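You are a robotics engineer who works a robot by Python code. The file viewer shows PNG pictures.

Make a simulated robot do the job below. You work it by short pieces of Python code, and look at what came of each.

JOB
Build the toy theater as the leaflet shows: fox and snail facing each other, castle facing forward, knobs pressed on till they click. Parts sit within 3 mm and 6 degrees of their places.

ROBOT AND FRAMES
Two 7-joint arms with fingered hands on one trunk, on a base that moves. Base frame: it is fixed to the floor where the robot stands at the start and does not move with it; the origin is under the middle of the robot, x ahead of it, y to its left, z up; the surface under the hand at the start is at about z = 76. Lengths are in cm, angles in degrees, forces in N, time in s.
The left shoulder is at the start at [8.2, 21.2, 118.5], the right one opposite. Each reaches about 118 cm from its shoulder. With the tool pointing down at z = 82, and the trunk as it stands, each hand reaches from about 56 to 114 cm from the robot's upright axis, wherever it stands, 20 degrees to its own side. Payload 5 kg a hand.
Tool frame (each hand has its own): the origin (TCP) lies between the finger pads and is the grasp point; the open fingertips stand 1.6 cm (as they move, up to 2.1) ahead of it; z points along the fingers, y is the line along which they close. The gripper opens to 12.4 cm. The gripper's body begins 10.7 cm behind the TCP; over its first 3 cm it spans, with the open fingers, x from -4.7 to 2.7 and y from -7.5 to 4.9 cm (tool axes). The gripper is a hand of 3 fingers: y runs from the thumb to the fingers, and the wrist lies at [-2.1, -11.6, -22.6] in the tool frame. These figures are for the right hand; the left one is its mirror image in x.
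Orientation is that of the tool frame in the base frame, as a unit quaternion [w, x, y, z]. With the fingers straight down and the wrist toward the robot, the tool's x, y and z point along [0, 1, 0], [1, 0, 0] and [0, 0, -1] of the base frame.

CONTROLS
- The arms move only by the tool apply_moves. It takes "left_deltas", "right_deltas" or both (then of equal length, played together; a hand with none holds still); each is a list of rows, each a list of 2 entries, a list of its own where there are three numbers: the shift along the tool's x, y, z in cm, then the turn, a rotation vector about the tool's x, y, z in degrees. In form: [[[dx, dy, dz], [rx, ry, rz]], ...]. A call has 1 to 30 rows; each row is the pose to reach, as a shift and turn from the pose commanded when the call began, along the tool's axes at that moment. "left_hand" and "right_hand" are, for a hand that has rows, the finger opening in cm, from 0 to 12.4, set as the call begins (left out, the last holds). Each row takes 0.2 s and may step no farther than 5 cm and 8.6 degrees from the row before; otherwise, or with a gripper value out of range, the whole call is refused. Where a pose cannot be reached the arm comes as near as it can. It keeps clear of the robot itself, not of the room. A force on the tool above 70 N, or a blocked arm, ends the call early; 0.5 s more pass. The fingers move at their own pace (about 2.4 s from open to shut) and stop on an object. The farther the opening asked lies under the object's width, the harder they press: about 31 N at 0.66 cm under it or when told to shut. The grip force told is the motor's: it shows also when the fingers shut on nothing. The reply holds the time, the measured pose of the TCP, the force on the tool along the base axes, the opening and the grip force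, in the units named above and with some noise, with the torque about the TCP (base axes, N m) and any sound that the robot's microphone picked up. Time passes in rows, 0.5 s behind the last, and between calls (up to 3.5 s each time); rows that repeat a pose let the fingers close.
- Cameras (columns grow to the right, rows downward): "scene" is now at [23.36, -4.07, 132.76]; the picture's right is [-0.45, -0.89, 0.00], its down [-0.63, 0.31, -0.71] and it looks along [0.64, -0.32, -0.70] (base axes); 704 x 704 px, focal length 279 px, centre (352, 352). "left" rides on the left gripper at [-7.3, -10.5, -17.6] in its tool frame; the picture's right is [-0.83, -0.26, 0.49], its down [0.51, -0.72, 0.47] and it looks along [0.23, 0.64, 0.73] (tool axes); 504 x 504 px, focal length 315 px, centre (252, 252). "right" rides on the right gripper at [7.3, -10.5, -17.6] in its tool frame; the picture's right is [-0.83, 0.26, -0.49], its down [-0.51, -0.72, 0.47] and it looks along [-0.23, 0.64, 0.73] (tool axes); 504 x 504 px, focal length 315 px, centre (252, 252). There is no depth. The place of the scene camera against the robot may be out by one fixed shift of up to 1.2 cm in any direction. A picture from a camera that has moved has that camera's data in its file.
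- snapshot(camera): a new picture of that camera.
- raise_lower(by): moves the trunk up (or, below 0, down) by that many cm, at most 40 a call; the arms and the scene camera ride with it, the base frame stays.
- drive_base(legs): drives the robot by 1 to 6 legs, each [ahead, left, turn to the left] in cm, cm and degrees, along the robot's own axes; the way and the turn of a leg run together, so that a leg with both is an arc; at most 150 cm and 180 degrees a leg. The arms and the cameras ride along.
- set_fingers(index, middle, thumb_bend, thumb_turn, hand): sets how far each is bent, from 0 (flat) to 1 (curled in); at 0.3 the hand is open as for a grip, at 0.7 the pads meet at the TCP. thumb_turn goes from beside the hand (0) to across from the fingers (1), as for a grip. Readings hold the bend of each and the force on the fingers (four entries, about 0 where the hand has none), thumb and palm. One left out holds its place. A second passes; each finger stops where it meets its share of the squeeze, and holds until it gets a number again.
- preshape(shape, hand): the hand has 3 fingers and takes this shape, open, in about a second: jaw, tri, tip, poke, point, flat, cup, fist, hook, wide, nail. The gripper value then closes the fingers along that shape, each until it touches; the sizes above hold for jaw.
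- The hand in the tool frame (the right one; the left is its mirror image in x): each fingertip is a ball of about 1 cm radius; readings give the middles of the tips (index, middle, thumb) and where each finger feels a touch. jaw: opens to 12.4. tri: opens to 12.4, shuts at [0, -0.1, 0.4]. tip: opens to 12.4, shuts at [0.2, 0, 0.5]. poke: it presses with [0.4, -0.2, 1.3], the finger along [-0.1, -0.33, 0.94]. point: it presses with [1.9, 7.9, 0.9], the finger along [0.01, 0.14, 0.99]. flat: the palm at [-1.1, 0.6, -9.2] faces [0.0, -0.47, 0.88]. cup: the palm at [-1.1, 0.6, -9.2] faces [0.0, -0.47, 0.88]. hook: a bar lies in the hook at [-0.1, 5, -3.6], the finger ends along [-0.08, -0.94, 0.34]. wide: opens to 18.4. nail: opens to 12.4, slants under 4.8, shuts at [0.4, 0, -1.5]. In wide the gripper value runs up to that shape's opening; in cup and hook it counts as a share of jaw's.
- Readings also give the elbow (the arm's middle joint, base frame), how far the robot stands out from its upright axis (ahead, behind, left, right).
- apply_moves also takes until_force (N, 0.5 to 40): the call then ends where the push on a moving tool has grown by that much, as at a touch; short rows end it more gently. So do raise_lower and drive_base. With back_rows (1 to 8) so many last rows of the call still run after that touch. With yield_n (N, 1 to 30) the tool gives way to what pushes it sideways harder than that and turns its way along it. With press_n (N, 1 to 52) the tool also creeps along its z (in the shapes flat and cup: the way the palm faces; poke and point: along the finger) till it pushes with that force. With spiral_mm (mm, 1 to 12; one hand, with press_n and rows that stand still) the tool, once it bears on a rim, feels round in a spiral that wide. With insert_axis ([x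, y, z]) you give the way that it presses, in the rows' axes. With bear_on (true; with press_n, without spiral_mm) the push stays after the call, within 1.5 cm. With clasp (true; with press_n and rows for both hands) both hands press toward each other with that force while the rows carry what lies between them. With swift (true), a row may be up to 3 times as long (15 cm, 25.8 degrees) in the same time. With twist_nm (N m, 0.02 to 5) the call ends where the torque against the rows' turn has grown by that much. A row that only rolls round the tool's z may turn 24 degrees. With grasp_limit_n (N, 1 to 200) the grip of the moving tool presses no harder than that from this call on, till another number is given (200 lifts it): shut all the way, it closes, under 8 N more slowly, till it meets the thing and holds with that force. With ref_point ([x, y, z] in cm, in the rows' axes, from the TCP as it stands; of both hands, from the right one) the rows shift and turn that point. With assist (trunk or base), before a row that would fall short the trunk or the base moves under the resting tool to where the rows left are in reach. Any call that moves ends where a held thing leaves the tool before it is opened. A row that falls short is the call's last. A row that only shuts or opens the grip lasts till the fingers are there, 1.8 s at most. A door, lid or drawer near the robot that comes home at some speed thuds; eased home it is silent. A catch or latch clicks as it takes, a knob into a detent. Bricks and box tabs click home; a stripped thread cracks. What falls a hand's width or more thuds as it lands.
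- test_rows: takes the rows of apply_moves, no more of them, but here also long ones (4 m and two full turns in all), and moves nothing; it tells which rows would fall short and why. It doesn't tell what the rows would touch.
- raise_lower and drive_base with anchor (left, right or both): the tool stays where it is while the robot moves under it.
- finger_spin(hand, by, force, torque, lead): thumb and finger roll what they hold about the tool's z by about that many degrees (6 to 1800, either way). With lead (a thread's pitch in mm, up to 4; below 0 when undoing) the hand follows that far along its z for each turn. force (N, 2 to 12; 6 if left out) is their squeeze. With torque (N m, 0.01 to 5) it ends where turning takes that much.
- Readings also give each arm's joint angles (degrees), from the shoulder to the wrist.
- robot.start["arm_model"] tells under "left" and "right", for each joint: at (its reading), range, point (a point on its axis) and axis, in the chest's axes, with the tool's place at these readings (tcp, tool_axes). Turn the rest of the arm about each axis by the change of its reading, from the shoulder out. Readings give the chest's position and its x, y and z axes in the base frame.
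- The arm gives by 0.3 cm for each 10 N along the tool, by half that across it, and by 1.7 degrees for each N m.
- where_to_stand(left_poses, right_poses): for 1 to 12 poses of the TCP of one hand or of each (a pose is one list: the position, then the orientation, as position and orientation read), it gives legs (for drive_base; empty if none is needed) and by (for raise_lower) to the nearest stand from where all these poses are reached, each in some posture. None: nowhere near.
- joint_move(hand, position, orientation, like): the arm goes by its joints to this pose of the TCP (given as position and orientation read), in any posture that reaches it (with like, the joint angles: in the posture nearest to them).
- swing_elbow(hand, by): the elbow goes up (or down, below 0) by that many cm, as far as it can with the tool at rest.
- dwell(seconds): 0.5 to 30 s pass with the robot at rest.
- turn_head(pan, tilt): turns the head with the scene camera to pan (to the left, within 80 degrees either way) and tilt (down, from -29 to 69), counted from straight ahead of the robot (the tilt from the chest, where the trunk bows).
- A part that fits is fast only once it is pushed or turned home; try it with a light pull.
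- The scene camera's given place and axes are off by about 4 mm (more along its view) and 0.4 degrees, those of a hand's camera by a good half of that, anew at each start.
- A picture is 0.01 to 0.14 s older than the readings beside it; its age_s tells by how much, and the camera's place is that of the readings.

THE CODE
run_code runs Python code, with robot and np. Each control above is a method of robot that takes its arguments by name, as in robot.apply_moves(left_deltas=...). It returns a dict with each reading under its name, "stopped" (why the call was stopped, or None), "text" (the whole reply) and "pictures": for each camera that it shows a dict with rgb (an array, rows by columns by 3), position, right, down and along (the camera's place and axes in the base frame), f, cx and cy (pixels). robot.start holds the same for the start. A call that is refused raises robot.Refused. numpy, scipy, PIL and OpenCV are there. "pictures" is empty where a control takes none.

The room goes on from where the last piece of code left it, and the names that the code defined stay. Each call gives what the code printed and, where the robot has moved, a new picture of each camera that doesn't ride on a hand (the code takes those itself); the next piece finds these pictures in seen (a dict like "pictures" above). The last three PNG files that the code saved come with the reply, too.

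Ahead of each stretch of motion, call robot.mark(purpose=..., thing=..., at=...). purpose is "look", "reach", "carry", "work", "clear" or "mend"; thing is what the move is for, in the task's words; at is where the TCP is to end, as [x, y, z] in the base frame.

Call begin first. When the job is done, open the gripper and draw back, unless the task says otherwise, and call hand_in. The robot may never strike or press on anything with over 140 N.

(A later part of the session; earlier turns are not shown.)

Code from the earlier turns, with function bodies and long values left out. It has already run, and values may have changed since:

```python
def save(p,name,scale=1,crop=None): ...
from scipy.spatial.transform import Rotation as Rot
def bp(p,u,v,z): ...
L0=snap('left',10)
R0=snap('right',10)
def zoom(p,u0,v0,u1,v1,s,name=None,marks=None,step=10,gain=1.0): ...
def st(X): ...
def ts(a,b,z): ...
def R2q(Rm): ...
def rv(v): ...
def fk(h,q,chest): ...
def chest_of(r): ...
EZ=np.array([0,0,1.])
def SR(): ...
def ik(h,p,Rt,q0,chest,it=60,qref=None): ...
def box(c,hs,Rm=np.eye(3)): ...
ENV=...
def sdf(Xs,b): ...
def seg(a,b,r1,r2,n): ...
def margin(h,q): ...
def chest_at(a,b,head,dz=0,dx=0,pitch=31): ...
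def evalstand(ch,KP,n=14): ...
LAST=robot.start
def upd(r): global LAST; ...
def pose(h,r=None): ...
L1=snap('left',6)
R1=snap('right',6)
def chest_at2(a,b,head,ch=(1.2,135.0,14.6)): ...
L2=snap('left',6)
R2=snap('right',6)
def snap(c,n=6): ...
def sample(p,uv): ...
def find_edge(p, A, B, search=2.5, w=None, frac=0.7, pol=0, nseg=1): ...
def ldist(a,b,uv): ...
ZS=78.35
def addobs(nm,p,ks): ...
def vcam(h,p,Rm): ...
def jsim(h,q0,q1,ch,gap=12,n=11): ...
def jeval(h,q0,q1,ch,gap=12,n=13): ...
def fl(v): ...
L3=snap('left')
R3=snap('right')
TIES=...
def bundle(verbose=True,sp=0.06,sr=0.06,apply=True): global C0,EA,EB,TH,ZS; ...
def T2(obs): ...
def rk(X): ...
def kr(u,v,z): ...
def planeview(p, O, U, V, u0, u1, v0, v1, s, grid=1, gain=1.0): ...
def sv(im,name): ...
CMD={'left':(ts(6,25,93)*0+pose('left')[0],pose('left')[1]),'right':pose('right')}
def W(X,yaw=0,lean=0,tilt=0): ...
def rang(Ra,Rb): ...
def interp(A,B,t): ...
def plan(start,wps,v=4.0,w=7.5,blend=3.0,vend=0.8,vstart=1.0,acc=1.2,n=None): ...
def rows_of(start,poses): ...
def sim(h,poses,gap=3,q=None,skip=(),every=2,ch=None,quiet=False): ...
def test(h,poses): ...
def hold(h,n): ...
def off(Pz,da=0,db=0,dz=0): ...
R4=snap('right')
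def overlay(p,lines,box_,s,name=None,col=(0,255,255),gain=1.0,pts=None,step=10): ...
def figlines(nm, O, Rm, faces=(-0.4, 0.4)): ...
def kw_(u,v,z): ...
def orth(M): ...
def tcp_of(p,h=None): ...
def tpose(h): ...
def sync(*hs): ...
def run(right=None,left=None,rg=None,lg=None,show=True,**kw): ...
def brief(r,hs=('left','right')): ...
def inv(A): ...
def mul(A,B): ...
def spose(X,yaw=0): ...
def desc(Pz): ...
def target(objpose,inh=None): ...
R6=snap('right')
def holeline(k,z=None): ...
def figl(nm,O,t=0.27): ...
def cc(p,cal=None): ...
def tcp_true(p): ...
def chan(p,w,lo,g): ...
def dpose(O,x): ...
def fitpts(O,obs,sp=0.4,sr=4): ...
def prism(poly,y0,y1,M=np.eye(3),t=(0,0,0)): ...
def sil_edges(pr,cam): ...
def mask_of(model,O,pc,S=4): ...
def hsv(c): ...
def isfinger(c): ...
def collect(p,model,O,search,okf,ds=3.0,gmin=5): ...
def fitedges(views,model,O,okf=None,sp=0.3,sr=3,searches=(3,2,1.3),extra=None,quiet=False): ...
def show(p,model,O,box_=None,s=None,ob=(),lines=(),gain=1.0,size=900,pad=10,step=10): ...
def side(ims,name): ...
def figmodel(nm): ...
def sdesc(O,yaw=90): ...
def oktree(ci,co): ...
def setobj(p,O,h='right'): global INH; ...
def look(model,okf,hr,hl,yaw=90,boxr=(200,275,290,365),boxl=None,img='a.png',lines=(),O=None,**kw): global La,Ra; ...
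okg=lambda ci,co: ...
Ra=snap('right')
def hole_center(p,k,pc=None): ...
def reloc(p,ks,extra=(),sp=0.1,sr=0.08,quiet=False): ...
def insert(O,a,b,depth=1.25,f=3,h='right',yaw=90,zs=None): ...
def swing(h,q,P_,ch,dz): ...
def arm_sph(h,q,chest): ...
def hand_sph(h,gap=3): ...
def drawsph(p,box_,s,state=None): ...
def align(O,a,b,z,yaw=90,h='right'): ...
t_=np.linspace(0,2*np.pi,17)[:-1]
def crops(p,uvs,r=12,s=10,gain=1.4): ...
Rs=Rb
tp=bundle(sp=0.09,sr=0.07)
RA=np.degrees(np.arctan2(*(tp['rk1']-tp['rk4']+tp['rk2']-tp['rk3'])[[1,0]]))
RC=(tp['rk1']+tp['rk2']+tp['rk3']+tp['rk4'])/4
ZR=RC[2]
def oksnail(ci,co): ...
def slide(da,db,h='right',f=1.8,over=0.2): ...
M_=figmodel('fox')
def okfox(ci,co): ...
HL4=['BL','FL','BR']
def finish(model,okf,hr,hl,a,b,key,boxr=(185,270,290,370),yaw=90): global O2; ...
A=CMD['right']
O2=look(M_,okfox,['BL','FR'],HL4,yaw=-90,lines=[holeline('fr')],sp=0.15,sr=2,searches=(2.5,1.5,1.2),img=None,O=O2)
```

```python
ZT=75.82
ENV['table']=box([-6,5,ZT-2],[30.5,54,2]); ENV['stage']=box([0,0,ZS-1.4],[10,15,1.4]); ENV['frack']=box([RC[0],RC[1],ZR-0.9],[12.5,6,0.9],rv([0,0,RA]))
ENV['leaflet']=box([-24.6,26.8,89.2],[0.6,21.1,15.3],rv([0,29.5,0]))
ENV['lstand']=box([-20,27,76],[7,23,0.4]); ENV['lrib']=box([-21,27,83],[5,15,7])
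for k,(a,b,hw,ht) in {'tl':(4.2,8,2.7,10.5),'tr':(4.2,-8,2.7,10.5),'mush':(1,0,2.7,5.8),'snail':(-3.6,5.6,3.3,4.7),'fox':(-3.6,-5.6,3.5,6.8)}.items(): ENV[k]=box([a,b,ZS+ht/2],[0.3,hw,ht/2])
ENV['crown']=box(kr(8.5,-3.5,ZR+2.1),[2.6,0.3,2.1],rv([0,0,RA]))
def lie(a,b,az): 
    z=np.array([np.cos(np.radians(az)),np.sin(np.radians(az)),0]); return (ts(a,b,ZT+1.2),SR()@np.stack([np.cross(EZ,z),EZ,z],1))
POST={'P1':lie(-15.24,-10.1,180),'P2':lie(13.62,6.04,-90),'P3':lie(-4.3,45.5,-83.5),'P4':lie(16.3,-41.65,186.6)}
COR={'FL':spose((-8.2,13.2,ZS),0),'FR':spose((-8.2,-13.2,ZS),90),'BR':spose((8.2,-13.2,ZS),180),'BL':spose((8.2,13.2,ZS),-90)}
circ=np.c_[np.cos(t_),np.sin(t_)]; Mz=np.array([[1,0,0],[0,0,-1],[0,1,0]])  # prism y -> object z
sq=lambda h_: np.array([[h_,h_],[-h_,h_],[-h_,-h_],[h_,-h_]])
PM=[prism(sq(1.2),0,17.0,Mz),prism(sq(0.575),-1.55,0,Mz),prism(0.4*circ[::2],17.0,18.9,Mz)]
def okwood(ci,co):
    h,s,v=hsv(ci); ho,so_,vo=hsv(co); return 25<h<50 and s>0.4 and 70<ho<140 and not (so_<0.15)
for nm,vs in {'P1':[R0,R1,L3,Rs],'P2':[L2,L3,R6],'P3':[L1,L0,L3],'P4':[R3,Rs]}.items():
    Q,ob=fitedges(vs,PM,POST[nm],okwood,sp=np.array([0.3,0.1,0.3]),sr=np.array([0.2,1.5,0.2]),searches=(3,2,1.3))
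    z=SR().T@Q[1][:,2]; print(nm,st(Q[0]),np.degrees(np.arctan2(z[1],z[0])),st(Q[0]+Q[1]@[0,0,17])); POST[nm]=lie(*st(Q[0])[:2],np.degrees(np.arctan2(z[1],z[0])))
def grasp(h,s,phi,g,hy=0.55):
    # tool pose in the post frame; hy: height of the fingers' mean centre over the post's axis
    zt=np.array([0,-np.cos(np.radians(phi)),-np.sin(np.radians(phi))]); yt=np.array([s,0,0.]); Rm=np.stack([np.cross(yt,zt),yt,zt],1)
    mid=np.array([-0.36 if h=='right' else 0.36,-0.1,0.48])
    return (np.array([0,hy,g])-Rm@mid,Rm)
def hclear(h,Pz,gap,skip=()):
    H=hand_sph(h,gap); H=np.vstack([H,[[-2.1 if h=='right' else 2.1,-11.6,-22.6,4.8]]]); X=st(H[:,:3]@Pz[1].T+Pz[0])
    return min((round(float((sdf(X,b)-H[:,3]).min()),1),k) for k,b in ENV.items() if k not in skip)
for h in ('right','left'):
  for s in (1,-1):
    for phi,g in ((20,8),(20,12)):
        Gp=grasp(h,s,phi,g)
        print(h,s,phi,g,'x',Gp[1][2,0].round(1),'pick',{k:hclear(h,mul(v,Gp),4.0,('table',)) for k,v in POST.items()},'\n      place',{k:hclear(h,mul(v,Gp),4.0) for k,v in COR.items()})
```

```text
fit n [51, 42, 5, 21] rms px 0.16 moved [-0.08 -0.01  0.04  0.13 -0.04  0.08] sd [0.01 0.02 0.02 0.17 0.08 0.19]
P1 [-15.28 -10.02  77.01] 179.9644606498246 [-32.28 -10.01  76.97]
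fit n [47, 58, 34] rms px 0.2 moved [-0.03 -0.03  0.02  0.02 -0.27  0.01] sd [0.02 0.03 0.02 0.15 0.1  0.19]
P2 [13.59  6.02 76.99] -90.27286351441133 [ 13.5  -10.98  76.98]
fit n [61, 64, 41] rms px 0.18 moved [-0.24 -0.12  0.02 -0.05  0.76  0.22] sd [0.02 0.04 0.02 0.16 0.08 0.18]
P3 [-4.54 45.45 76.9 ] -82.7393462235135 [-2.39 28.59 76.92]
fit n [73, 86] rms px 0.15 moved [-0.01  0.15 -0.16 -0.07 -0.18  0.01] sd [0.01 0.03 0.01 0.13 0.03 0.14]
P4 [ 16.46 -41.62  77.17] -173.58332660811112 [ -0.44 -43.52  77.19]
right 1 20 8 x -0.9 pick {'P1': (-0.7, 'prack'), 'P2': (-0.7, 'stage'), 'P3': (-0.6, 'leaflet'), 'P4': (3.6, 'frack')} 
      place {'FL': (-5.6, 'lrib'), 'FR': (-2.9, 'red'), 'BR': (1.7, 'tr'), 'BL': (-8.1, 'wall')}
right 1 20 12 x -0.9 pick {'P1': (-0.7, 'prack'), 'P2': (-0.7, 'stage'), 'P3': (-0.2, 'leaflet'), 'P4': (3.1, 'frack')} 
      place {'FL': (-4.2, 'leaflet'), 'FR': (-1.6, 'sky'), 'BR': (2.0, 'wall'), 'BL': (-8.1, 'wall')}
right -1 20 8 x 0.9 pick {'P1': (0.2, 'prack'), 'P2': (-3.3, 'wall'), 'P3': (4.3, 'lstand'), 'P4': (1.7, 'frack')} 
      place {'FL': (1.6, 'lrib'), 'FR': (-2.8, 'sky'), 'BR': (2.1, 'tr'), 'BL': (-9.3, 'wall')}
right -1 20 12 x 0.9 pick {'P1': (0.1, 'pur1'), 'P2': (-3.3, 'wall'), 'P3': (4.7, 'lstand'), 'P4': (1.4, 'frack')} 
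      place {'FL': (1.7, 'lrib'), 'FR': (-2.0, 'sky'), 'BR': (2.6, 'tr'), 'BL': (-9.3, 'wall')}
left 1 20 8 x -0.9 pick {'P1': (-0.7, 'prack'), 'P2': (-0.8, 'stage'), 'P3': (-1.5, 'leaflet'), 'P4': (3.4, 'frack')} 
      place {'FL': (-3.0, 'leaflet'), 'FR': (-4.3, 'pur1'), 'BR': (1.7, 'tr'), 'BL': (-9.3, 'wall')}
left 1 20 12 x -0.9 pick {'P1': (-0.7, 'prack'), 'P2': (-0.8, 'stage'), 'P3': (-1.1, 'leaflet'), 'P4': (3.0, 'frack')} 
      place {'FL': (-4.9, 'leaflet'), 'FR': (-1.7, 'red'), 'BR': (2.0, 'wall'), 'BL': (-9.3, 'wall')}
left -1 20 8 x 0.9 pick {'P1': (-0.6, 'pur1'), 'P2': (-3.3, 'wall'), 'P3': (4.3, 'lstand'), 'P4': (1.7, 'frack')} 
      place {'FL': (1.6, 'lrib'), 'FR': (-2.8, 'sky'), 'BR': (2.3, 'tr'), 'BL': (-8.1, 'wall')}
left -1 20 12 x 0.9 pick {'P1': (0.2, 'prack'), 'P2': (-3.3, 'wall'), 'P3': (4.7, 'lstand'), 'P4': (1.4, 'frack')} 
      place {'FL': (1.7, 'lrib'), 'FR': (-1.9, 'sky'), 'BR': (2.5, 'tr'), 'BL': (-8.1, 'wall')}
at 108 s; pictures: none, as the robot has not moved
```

```python
def postbox(O): return box(st(O[0]+O[1]@[0,0,8.5]),[1.2,1.2,10.3],SR().T@O[1])
def objclear(poses,inh,pts,rad,skip=()):
    best=(99,'')
    for i,Pz in enumerate(poses):
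        O=mul(Pz,inh); X=st(O[0]+np.array(pts,float)@O[1].T)
        best=min(best,min((round(float((sdf(X,b)-rad).min()),1),k,i) for k,b in ENV.items() if k not in skip))
    return best
PPTS=[[0,0,z] for z in np.linspace(-0.4,17.8,14)]
def back(Pz,d): return (Pz[0]-Pz[1][:,2]*d,Pz[1])
sync('right');A=CMD['right']
G4=grasp('right',-1,20,13); T4=mul(POST['P4'],G4); print(desc(T4))
ps=plan(A,[off(A,-0.5,0,9),W((-2,-22,93),45),off(T4,dz=8),off(T4,dz=2.2)],blend=[2.5,6,3],vstart=0.5,vend=0.6)
q=sim('right',ps,4,every=4); test('right',ps)
hv=mul(off(COR['BR'],dz=1.6+0.9),G4)
ps2=plan(T4,[off(T4,dz=7),W((2,-36,96),35,5),W((5,-22,98),0,60),off(hv,dz=2.5),hv],blend=[3,6,5,2],vstart=0.5,vend=0.3)
q=sim('right',ps2,2.4,q=q,every=3); print(objclear(ps2[2:],inv(G4),PPTS,1.3))
```

```text
(array([  3.03, -43.03,  77.9 ]), array([ -8.96, 159.77,   1.58]))
    0 [-3.58 -5.29 81.85] [ 74.  36. -90. 102.  22. -67.  81.] 0.0 [(0.6, 'mush'), (6.7, 'red')]
    4 [-3.46 -9.92 90.67] [ 82.  45. -89. 108.  35. -60.  65.] 0.0 [(2.8, 'tr'), (14.2, 'sky')]
    8 [ -2.05 -20.97  92.48] [ 91.  55. -97. 100.  74. -37.   8.] 0.0 [(7.4, 'tr'), (18.3, 'sky')]
    12 [  0.47 -32.34  89.51] [ 86.  59. -91.  86. 111. -40. -62.] 0.0 [(10.4, 'frack'), (17.4, 'sky')]
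    16 [  2.94 -42.68  84.98] [  78.   55.  -82.   65.  125.  -57. -112.] 0.0 [(6.6, 'frack'), (17.9, 'sky')]
    19 [  3.03 -43.03  80.1 ] [  74.   52.  -81.   60.  127.  -57. -117.] 0.0 [(2.6, 'table'), (14.7, 'sky')]
sim right 20 rows hand (0.6, 'mush', 0) arm (6.7, 'red', 0) err 0.01 margin 36 q [  74.   52.  -81.   60.  127.  -57. -117.]
test: every row is in reach
    0 [  3.03 -43.03  78.98] [  74.   51.  -81.   58.  127.  -57. -118.] 0.0 [(1.4, 'table'), (14.0, 'sky')]
    3 [  2.88 -42.05  86.44] [  79.   57.  -83.   69.  125.  -54. -101.] 0.0 [(8.0, 'frack'), (18.7, 'sky')]
    6 [  2.54 -39.68  90.19] [ 84.  59. -88.  77. 119. -45. -71.] 0.0 [(11.2, 'frack'), (20.6, 'sky')]
    9 [  2.19 -37.31  93.93] [ 92.  61. -95.  84. 109. -39. -36.] 0.0 [(14.1, 'crown'), (22.6, 'sky')]
    12 [  2.52 -33.58  96.34] [ 94.  61. -97.  86. 109. -37. -13.] 0.0 [(14.9, 'crown'), (23.2, 'sky')]
    15 [  3.55 -28.76  97.03] [ 88.  60. -92.  84. 124. -31.  -8.] 0.0 [(14.6, 'crown'), (19.8, 'sky')]
    18 [  4.59 -23.93  97.72] [ 80.  58. -85.  85. 138. -23.  -5.] 0.0 [(14.3, 'tr'), (14.2, 'sky')]
    21 [  7.51 -15.98  97.38] [ 70.  50. -74.  81. 149. -20.  -8.] 0.0 [(8.4, 'tr'), (8.4, 'sky')]
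    24 [  8.3  -14.08  94.68] [ 65.  46. -70.  77. 151. -21. -13.] 0.01 [(5.3, 'tr'), (4.5, 'sky')]
sim right 25 rows hand (1.4, 'table', 0) arm (4.5, 'sky', 24) err 0.01 margin 13 q [ 65.  46. -70.  77. 151. -21. -13.]
(0.8, 'stage', 22)
at 108 s; pictures: scene
```

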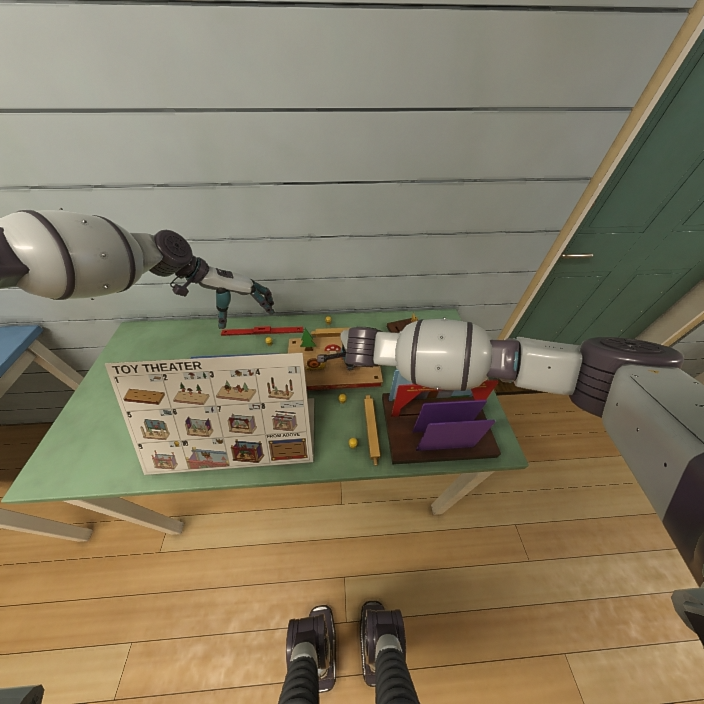

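```python
ch=chest_of(LAST)
up=W((-3.5,-12,94),15); ps=plan(A,[off(A,-0.5,0,9),up],blend=3,vstart=0.5,vend=1.5); q0=sim('right',ps,4,quiet=True)
pre=off(T4,dz=13)
for seed in ([95,55,-105,75,-45,50,90],[110,45,-130,75,-25,45,80],[118,35,-143,75,-15,45,75]):
    q1,e=ik('right',*pre,seed,ch); print('pre',np.round(q1),e,st(fk('right',q1,ch)[2][3]),jeval('right',q0,q1,ch,4))
    q2=sim('right',plan(pre,[T4]),4,q=q1,quiet=True)
    q3=sim('right',ps2+[mul(COR['BR'],G4)],2.4,q=q2,every=5); print(st(fk('right',q3,ch)[2][3]))
jsim('right',q0,q1,ch,4,7)
```

```text
sim right 7 rows hand (0.6, 'mush', 0) arm (6.6, 'red', 0) err 0.0 margin 35 q [ 85.  47. -88. 109.  43. -60.  58.]
pre [  93.   58. -100.   69.  -45.   55.   67.] 0.008367260717894856 [-42.58 -60.19 128.25] (np.float64(90.9), np.float64(17.2), (5.3, 'tr'))
sim right 6 rows hand (0.4, 'table', 5) arm (14.3, 'sky', 5) err 0.0 margin 47 q [ 81.  51. -98.  57. -40.  52.  56.]
    0 [  3.03 -43.03  78.98] [ 82.  51. -98.  58. -40.  52.  57.] 0.0 [(1.4, 'table'), (15.0, 'sky')]
    5 [  2.65 -40.47  88.94] [  95.   58. -105.   74.  -45.   42.   92.] 0.0 [(10.1, 'frack'), (20.7, 'sky')]
    10 [  2.13 -36.39  95.08] [ 112.   58. -124.   86.  -58.   29.  148.] 0.0 [(14.7, 'crown'), (23.5, 'sky')]
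    15 [  3.55 -28.76  97.03] [ 103.   58. -113.   84.  -37.   25.  159.] 0.0 [(14.6, 'crown'), (19.2, 'sky')]
    20 [  6.46 -18.5   97.64] [ 81.  54. -91.  83. -12.  18. 157.] 0.0 [(10.1, 'tr'), (10.3, 'sky')]
    25 [  8.3  -14.08  92.18] [ 70.  46. -81.  74.  -8.  21. 150.] 0.0 [(3.4, 'tr'), (3.6, 'sky')]
sim right 26 rows hand (1.4, 'table', 0) arm (3.6, 'sky', 25) err 0.01 margin 12 q [ 70.  46. -81.  74.  -8.  21. 150.]
[-40.29 -53.38 114.92]
pre [ 107.   55. -124.   69.  -27.   50.   58.] 0.0013644486478484631 [-40.19 -58.89 133.81] (np.float64(90.9), np.float64(14.1), (4.3, 'tr'))
sim right 6 rows hand (0.4, 'table', 5) arm (15.3, 'sky', 5) err 0.0 margin 23 q [  92.   48. -119.   57.  -20.   48.   47.]
    0 [  3.03 -43.03  78.98] [  93.   49. -120.   58.  -21.   48.   48.] 0.0 [(1.4, 'table'), (16.1, 'sky')]
    5 [  2.65 -40.47  88.94] [ 109.   54. -130.   74.  -23.   37.   80.] 0.0 [(10.1, 'frack'), (20.3, 'sky')]
    10 [  2.13 -36.39  95.08] [ 125.   50. -146.   86.  -29.   21.  129.] 0.01 [(14.7, 'crown'), (22.7, 'sky')]
    15 [  3.55 -28.76  97.03] [ 114.   54. -131.   84.  -12.   22.  141.] 0.0 [(14.6, 'crown'), (18.5, 'sky')]
    20 [  6.46 -18.5   97.64] [  89.   53. -104.   83.   11.   17.  139.] 0.0 [(10.1, 'tr'), (10.0, 'sky')]
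    25 [  8.3  -14.08  92.18] [ 78.  46. -94.  74.  15.  21. 133.] 0.0 [(3.4, 'tr'), (5.1, 'sky')]
sim right 26 rows hand (1.4, 'table', 0) arm (5.1, 'sky', 25) err 0.01 margin 1 q [ 78.  46. -94.  74.  15.  21. 133.]
[-38.3  -53.51 118.62]
pre [ 113.   52. -136.   69.  -16.   48.   52.] 9.505418213694654e-05 [-38.66 -57.56 136.59] (np.float64(90.9), np.float64(12.5), (3.7, 'tr'))
sim right 6 rows hand (0.4, 'table', 5) arm (15.7, 'sky', 5) err 0.0 margin 12 q [  96.   46. -130.   57.  -10.   47.   42.]
    0 [  3.03 -43.03  78.98] [  98.   47. -131.   58.  -10.   47.   42.] 0.0 [(1.4, 'table'), (16.5, 'sky')]
    5 [  2.65 -40.47  88.94] [ 114.   50. -141.   74.  -10.   35.   71.] 0.0 [(10.1, 'frack'), (20.0, 'sky')]
    10 [  2.13 -36.39  95.08] [ 125.   50. -146.   86.  -29.   21.  129.] 0.01 [(14.7, 'crown'), (22.7, 'sky')]
    15 [  3.55 -28.76  97.03] [ 114.   54. -131.   84.  -12.   22.  141.] 0.0 [(14.6, 'crown'), (18.5, 'sky')]
    20 [  6.46 -18.5   97.64] [  89.   53. -104.   83.   11.   17.  139.] 0.0 [(10.1, 'tr'), (10.0, 'sky')]
    25 [  8.3  -14.08  92.18] [ 78.  46. -94.  74.  15.  21. 133.] 0.0 [(3.4, 'tr'), (5.1, 'sky')]
sim right 26 rows hand (1.4, 'table', 0) arm (5.1, 'sky', 25) err 0.01 margin 1 q [ 78.  46. -94.  74.  15.  21. 133.]
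[-38.3  -53.51 118.62]
0.0 [ -3.5 -12.   94. ] [ 0. -0. -1.] [(5.3, 'tr'), (18.1, 'sky')] [-37. -54. 123.]
0.2 [  3.8  -14.04  94.02] [ 0.22  0.02 -0.98] [(4.5, 'tr'), (15.2, 'sky')] [-37. -55. 125.]
0.3 [  8.72 -16.89  94.4 ] [ 0.39  0.05 -0.92] [(7.9, 'tr'), (13.8, 'sky')] [-37. -55. 128.]
0.5 [ 10.97 -20.64  94.31] [ 0.49  0.08 -0.87] [(10.7, 'sky'), (13.8, 'sky')] [-37. -56. 130.]
0.7 [ 10.63 -25.84  93.34] [ 0.51  0.1  -0.85] [(9.9, 'crown'), (14.9, 'sky')] [-37. -56. 132.]
0.8 [  7.9  -33.2   91.83] [ 0.46  0.1  -0.88] [(9.9, 'crown'), (17.9, 'sky')] [-38. -57. 134.]
1.0 [  3.03 -43.03  90.9 ] [ 0.34  0.04 -0.94] [(12.2, 'frack'), (22.8, 'wall')] [-39. -58. 137.]
at 108 s; pictures: none, as the robot has not moved
```

```python
up=W((-4,-20,96),25); ps=[A,A]+plan(A,[off(A,-0.3,0,9.5),up],blend=3,vstart=0.5,vend=1.5)
robot.mark(purpose='clear',thing='fox',at=fl(up[0]))
r=run(right=ps,rg=2.2)
pre=off(T4,dz=13); ch=chest_of(LAST)
q1,e=ik('right',*pre,[108,50,-126,72,-27,48,70],ch); print(np.round(q1),e,jeval('right',LAST['right_joint angles'],q1,ch,2.2))
robot.mark(purpose='reach',thing='post',at=fl(T4[0]))
def jmove(h,Pz,q):
    r=upd(robot.joint_move(hand=h,position=fl(Pz[0]),orientation=R2q(Pz[1]),like=fl(q))); sync(h); print(h,'at',st(CMD[h][0]),'err',SR().T@(CMD[h][0]-Pz[0]),round(rang(CMD[h][1],Pz[1]),2)); brief(r,(h,)); return r
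r=jmove('right',pre,q1)
Rp=snap('right');Lp=snap('left');reloc(Lp,['BL','FL','FR','BR'])
Q,ob=fitedges([Rp],PM,POST['P4'],okwood,sp=np.array([0.3,0.1,0.3]),sr=np.array([0.2,1.5,0.2]),searches=(4,2,1.3))
sv(show(Rp,PM,Q,(0,200,504,504),2.5,ob,step=20),'a.png')
ln=figl('fox',spose((-3.6,-5.6,ZS+0.15),-90)); sv(overlay(Lp,ln,(280,50,480,270),4),'b.png')
```

```text
right at [ -4.13 -20.04  96.02] err [-0.13 -0.04  0.02] rot [-0.18 -0.24  0.31]
t 112.1 stopped: None
  right F [-0.7 -0.1 -0.9] T [-0.02  0.03  0.03] gap 2.16 grip 0.1 [0.0, 0.0, 0.0, 0.0, 0.0, 0.0] tips [[0.87, 2.09, 0.43], [-1.48, 2.11, 0.5], [-0.04, -2.22, 0.26]] touch None
     q [87.8, 57.0, -89.3, 109.7, 54.3, -49.3, 38.5] [(9.7, 'sky'), (20.5, 'sky')]
[ 106.   55. -123.   69.  -28.   50.   58.] 0.006228717277477957 (np.float64(90.9), np.float64(14.1), (9.6, 'sky'))
right at [  3.02 -42.93  90.81] err [-0.01  0.1  -0.09] 0.31
t 115.6 stopped: None
  right F [ 0.07  0.12 -0.6 ] T [-0.   -0.02  0.02] gap 2.16 grip 0.0 [0.1, 0.1, 0.0, 0.1, 0.0, 0.0] tips [[0.87, 2.09, 0.43], [-1.48, 2.11, 0.5], [-0.04, -2.22, 0.26]] touch None
     q [105.3, 55.1, -121.8, 69.4, -28.5, 50.4, 58.9] [(12.4, 'frack'), (23.2, 'wall')]
reloc left ['BL', 'FL', 'FR', 'BR'] [-0.02  0.09 -0.05] [ 0.  0. -0.] res 0.09
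fit n [112] rms px 0.15 moved [-0.18 -0.08 -0.13 -0.09  0.07 -0.01] sd [0.02 0.04 0.03 0.17 0.08 0.18]
at 116 s; pictures: scene, a.png, b.png
```

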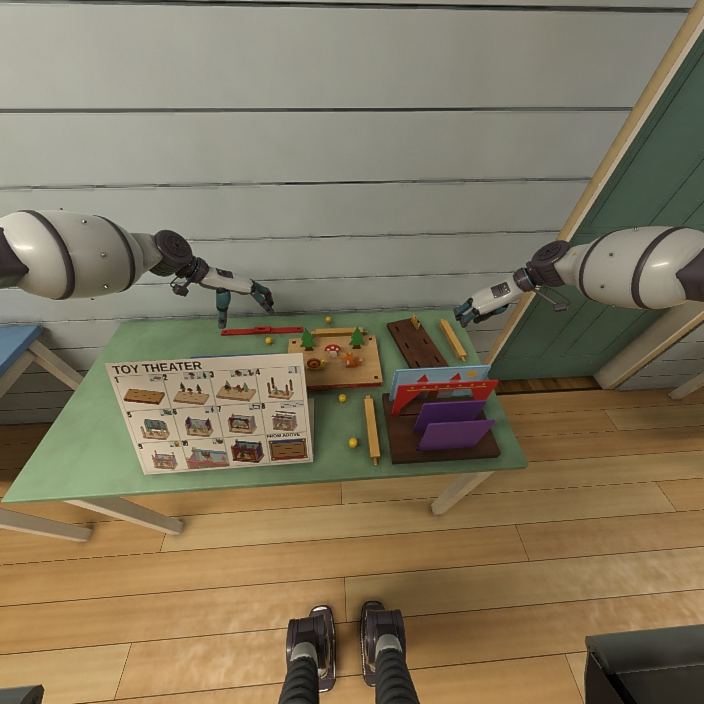

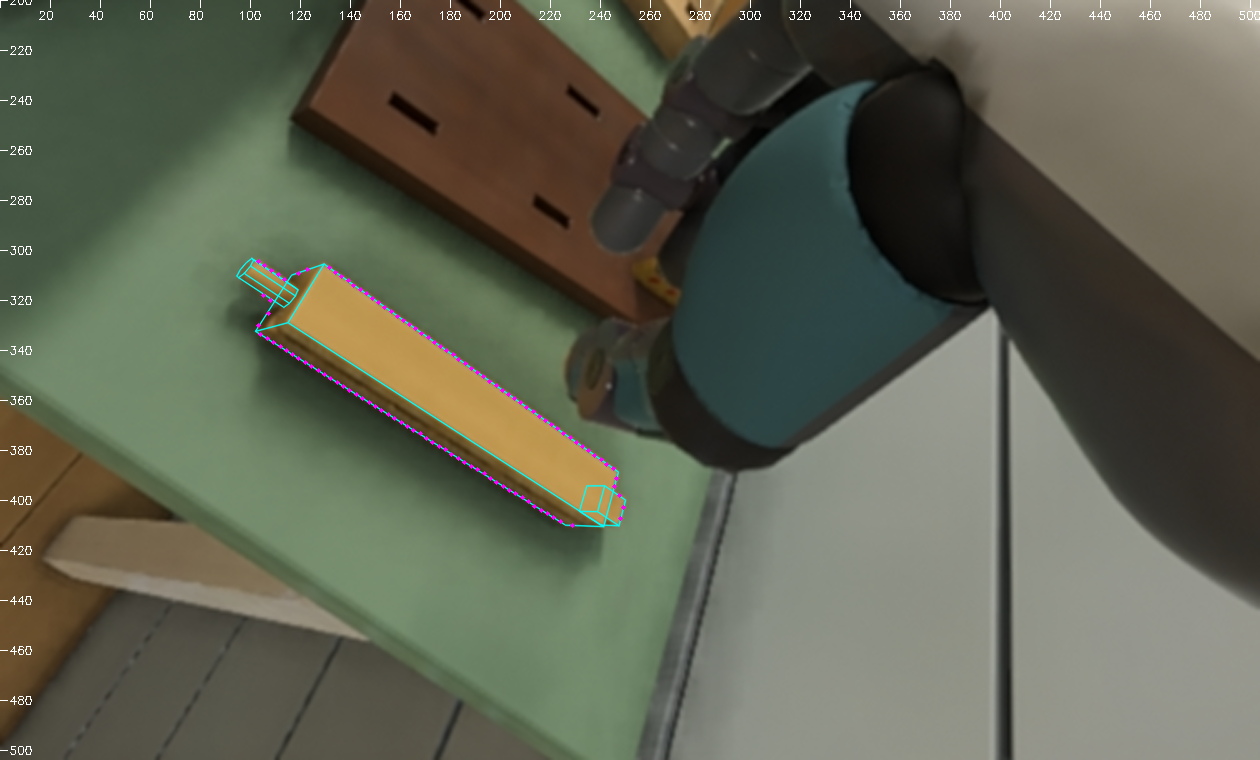

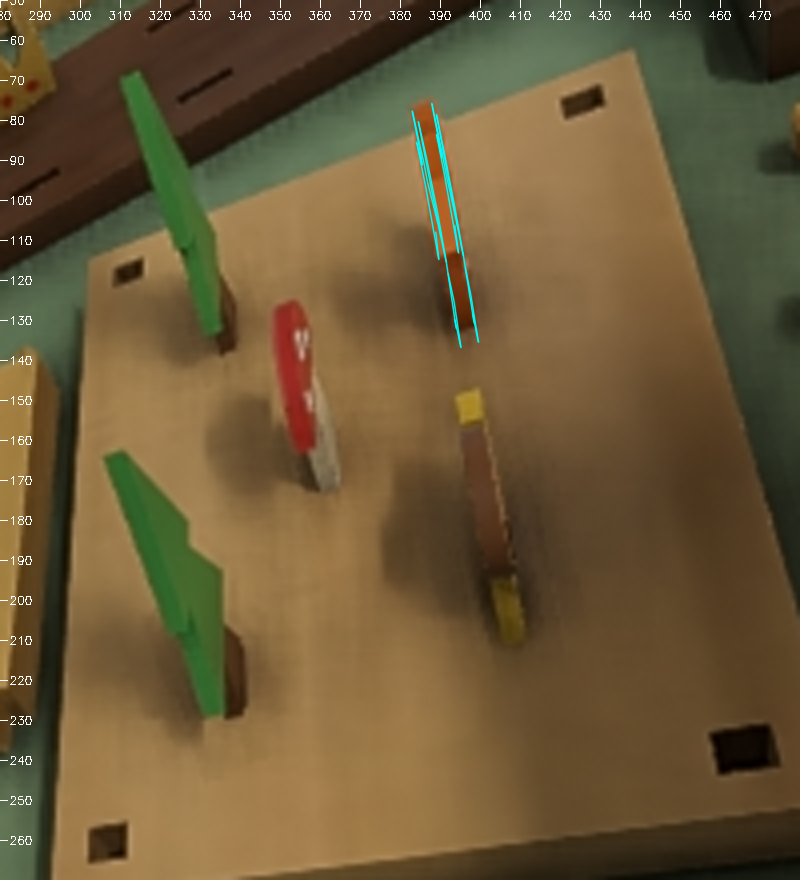

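```python
z=SR().T@Q[1][:,2]; POST['P4']=lie(*st(Q[0])[:2],np.degrees(np.arctan2(z[1],z[0])))
T4=mul(POST['P4'],G4)
r=run(right=plan(CMD['right'],[off(T4,dz=0.1)],v=3,vend=0.3),rg=4.4)
Rp=snap('right')
Q,ob=fitedges([Rp],PM,POST['P4'],okwood,sp=np.array([0.3,0.1,0.3]),sr=np.array([0.2,1.5,0.2]),searches=(4,2,1.3))
def tipsin(O,Tt,h): Z=mul(inv(O),Tt); return np.array(LAST[h+'_fingertips'])@Z[1].T+Z[0]
print(tipsin(Q,tcp_true(Rp),'right'))
sv(show(Rp,PM,Q,(100,200,460,460),3,ob,step=20),'a.png')
```

```text
right at [  3.27 -42.88  78.04] err [ 0.13 -0.02  0.04] rot [-0.08 -0.23 -0.13]
t 117.5 stopped: None
  right F [-0.22  0.04 -1.1 ] T [-0.02  0.    0.01] gap 4.31 grip 0.1 [0.0, 0.1, 0.0, 0.1, 0.0, 0.0] tips [[0.95, 3.23, 0.48], [-1.43, 3.28, 0.56], [0.05, -3.36, 0.34]] touch None
     q [90.4, 49.1, -115.8, 57.6, -23.9, 48.6, 48.6] [(0.5, 'table'), (15.2, 'sky')]
fit n [78] rms px 0.18 moved [ 0.14 -0.09 -0.01  0.09 -0.26  0.03] sd [0.02 0.02 0.03 0.11 0.08 0.19]
[[-3.38  0.35 14.11]
 [-3.43  1.09 11.85]
 [ 3.21  0.8  13.3 ]]
at 118 s; pictures: scene, a.png
```

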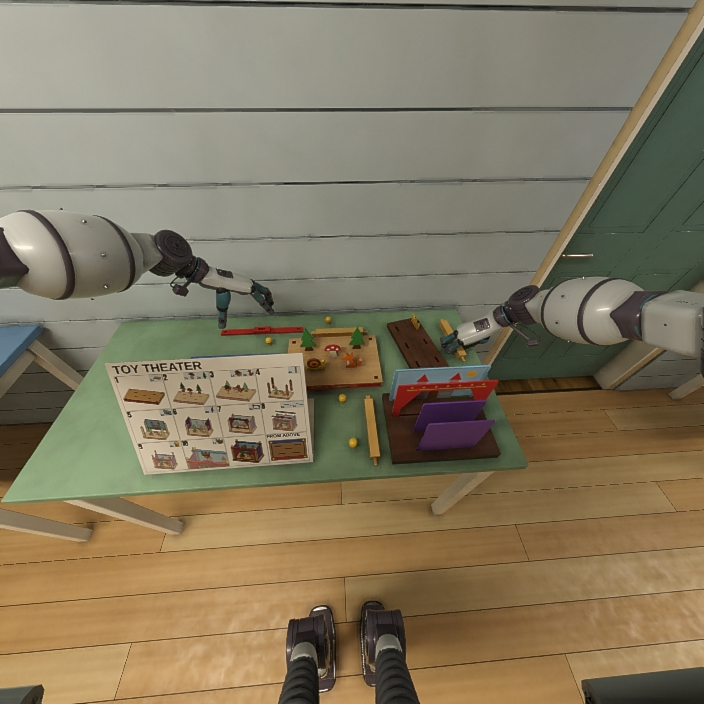

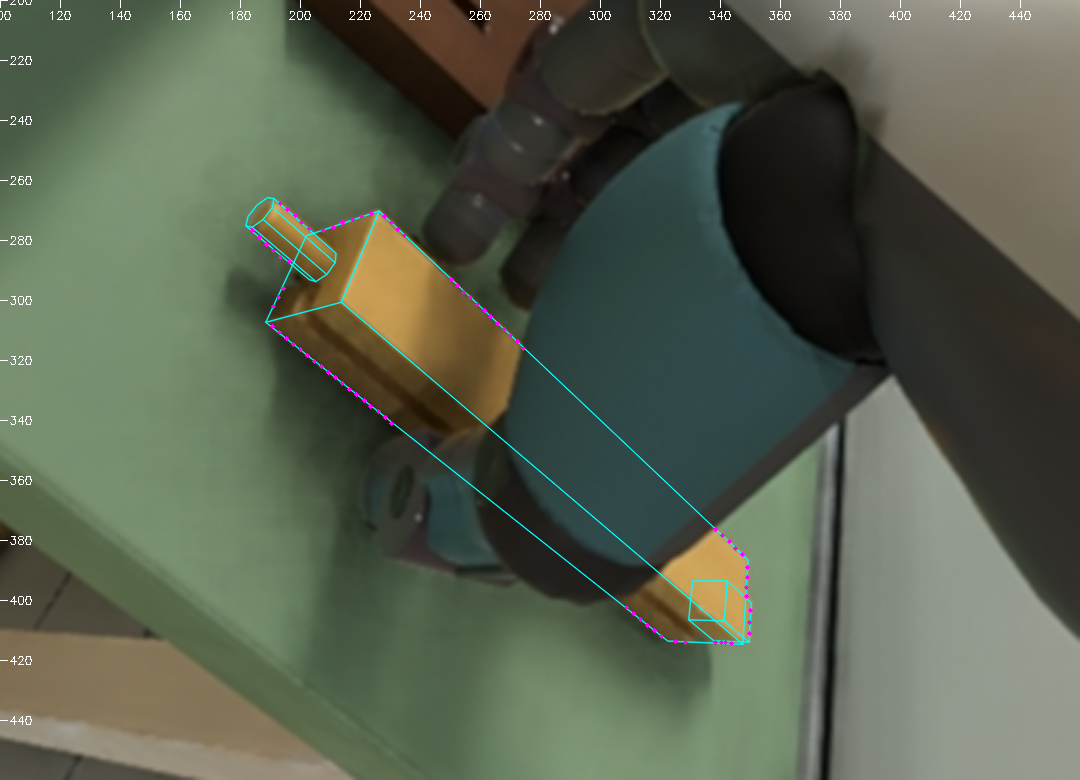

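```python
A=CMD['right']; B=off(A,dz=-0.25)
r=run(right=[B]*7,rg=0,grasp_limit_n=18)
assert r['right_grasp_force']>12
Rp=snap('right')
Q,ob=fitedges([Rp],PM,Q,okwood,sp=0.3,sr=2,searches=(4,2,1.3)); print(tipsin(Q,tcp_true(Rp),'right'))
INH=mul(inv(tcp_true(Rp)),Q); print('grasp dev',desc(mul(G4,INH))[1],mul(G4,INH)[0],np.degrees(Rot.from_matrix(mul(G4,INH)[1]).as_rotvec()))
A=CMD['right']; hv=target(off(COR['BR'],dz=1.6+1.2))
ps=plan(A,[off(A,dz=7),W((2,-36,96),35,5),W((5,-22,99),0,60),off(hv,dz=2.5),hv],blend=[3,6,5,2],vstart=0.5,vend=0.3)
q=sim('right',ps,2.4,every=4); print(objclear(ps[2:],INH,PPTS,1.3)); test('right',ps)
```

```text
right at [  3.24 -42.85  78.  ] err [-0.03  0.03  0.21] rot [0.16 0.   0.04]
t 119.3 stopped: None
  right F [-0.2   0.96  2.73] T [ 0.09  0.01 -0.03] gap 1.84 grip 18.0 [13.5, 5.3, 0.0, 0.1, 15.9, 0.0] tips [[0.97, 1.74, 0.51], [-1.62, 1.82, 0.4], [-0.02, -2.18, 0.29]] touch [[0.97, 1.12, 0.72], [-1.61, 0.98, 0.34], [0.03, -1.31, 0.3]]
     q [90.2, 49.0, -115.7, 57.4, -23.7, 48.7, 48.5] [(0.4, 'table'), (15.0, 'sky')]
fit n [79] rms px 0.18 moved [-0.15  0.05  0.01  0.02  0.26  1.25] sd [0.02 0.02 0.03 0.16 0.11 0.7 ]
[[-1.83  0.27 14.13]
 [-1.89  1.27 11.74]
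 [ 2.1   0.73 13.28]]
grasp dev [-0.13  0.07 17.65] [-0.02 -0.19  0.11] [-0.12  0.09  1.33]
    0 [  3.24 -42.85  79.08] [  91.   50. -116.   58.  -24.   49.   49.] 0.0 [(1.5, 'table'), (15.9, 'sky')]
    4 [  2.93 -41.12  87.77] [ 104.   54. -123.   71.  -27.   41.   73.] 0.0 [(9.0, 'frack'), (20.3, 'sky')]
    8 [  2.37 -38.04  92.72] [ 118.   53. -138.   82.  -28.   27.  109.] 0.0 [(13.4, 'crown'), (21.4, 'sky')]
    12 [  2.52 -33.58  96.52] [ 124.   51. -144.   86.  -24.   21.  138.] 0.0 [(15.0, 'crown'), (22.5, 'sky')]
    16 [  3.9  -27.14  97.9 ] [ 111.   55. -127.   84.   -7.   21.  142.] 0.0 [(15.5, 'crown'), (17.4, 'sky')]
    20 [  6.46 -18.55  98.27] [  90.   54. -104.   84.   11.   17.  139.] 0.0 [(10.6, 'tr'), (10.3, 'sky')]
    24 [  8.27 -14.24  94.88] [ 80.  48. -95.  78.  15.  18. 134.] 0.01 [(5.5, 'tr'), (7.4, 'sky')]
sim right 25 rows hand (1.5, 'table', 0) arm (7.4, 'sky', 24) err 0.01 margin 1 q [ 80.  48. -95.  78.  15.  18. 134.]
(1.1, 'stage', 22)
test: every row is in reach
at 119 s; pictures: scene
```

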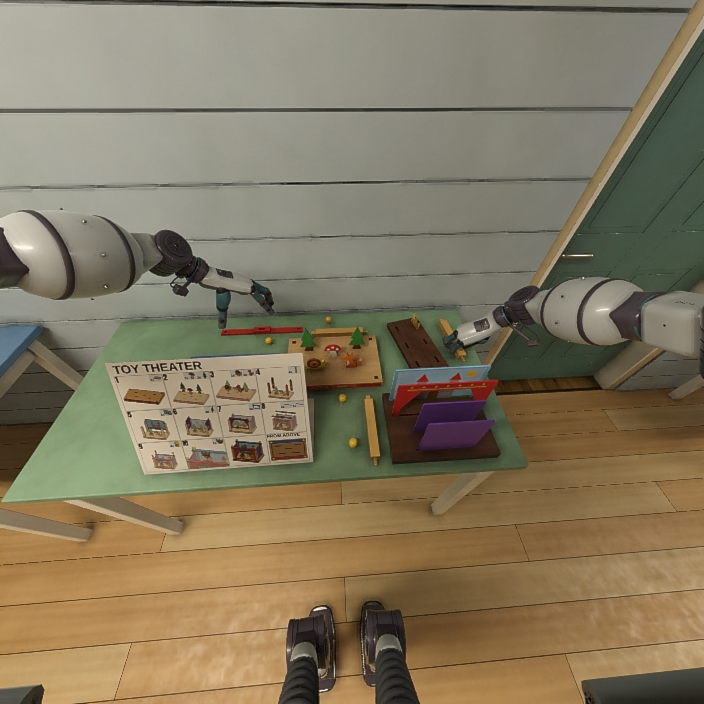

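```python
robot.mark(purpose='carry',thing='post',at=fl(target(COR['BR'])[0]))
ps=plan(A,[off(A,dz=6)],vstart=0.5,vend=1.5)
r=run(right=ps)
Rp=snap('right',3)
Q,ob=fitedges([Rp],PM,mul(tcp_true(Rp),INH),okwood,sp=0.3,sr=2,searches=(4,2,1.3)); print(tipsin(Q,tcp_true(Rp),'right'))
sv(show(Rp,PM,Q,(150,230,400,440),4,ob,step=20),'a.png')
```

```text
right at [  3.2  -42.81  83.69] err [-0.04  0.04 -0.32] rot [-0.19  0.14 -0.1 ]
t 120.6 stopped: None
  right F [-0.18  0.26 -0.2 ] T [-0.01  0.01  0.  ] gap 1.81 grip 12.9 [8.3, 3.8, 0.0, 0.0, 12.1, 0.0] tips [[0.97, 1.74, 0.51], [-1.47, 1.69, 0.49], [0.06, -2.2, 0.28]] touch [[0.93, 1.06, 0.51], [-1.46, 0.94, 0.52], [0.1, -1.31, 0.31]]
     q [96.4, 52.5, -117.3, 63.9, -27.3, 48.8, 54.0] [(6.2, 'table'), (19.3, 'sky')]
fit n [48] rms px 0.19 moved [ 0.14 -0.37  0.04 -1.61 -0.56 -0.17] sd [0.06 0.08 0.06 0.29 0.19 1.74]
[[-1.84  0.24 14.12]
 [-1.79  1.16 11.86]
 [ 2.11  0.71 13.33]]
at 121 s; pictures: scene, a.png
```

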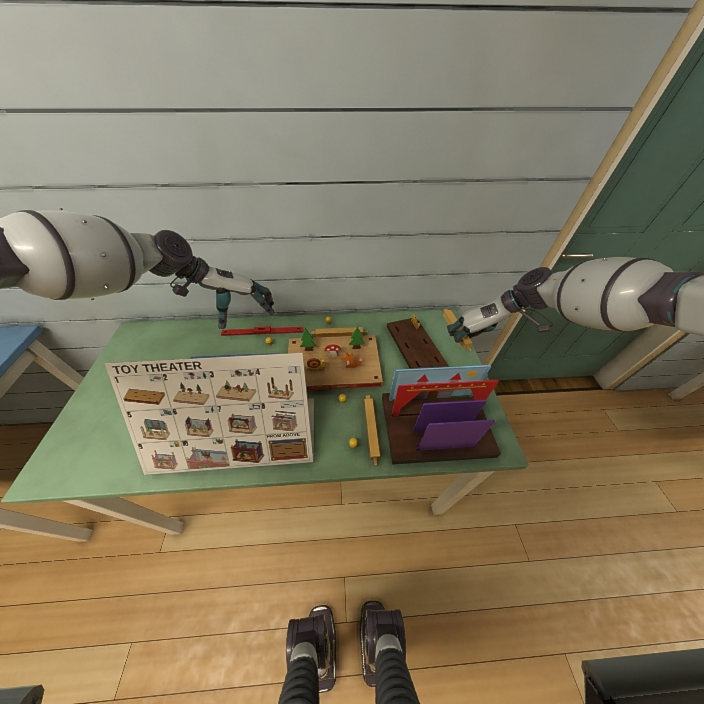

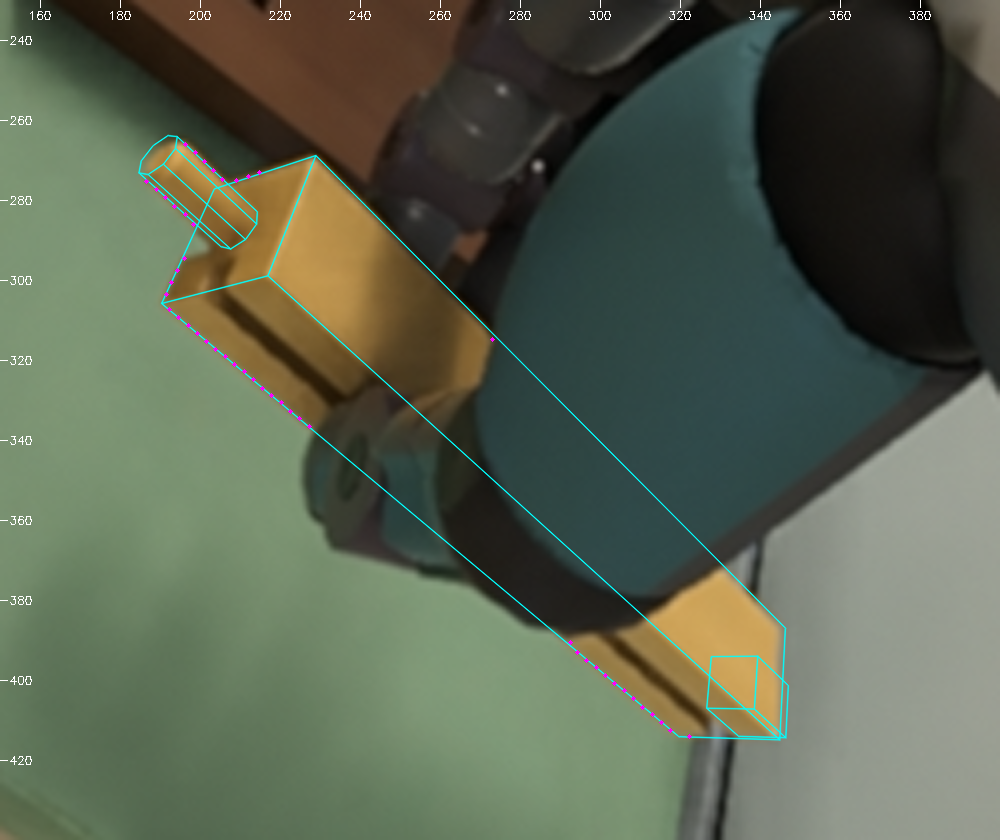

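```python
S5=snap('scene'); Rn=snap('right'); Ln_=snap('left')
save(S5,'a.png',scale=1.5) if False else sv(zoom(S5,120,60,640,520,2,step=50),'a.png')
side([zoom(Rn,0,0,504,504,2,step=50)],'b.png'); side([zoom(Ln_,0,0,504,504,2,step=50)],'c.png')
```

```text
at 121 s; pictures: a.png, b.png, c.png
```

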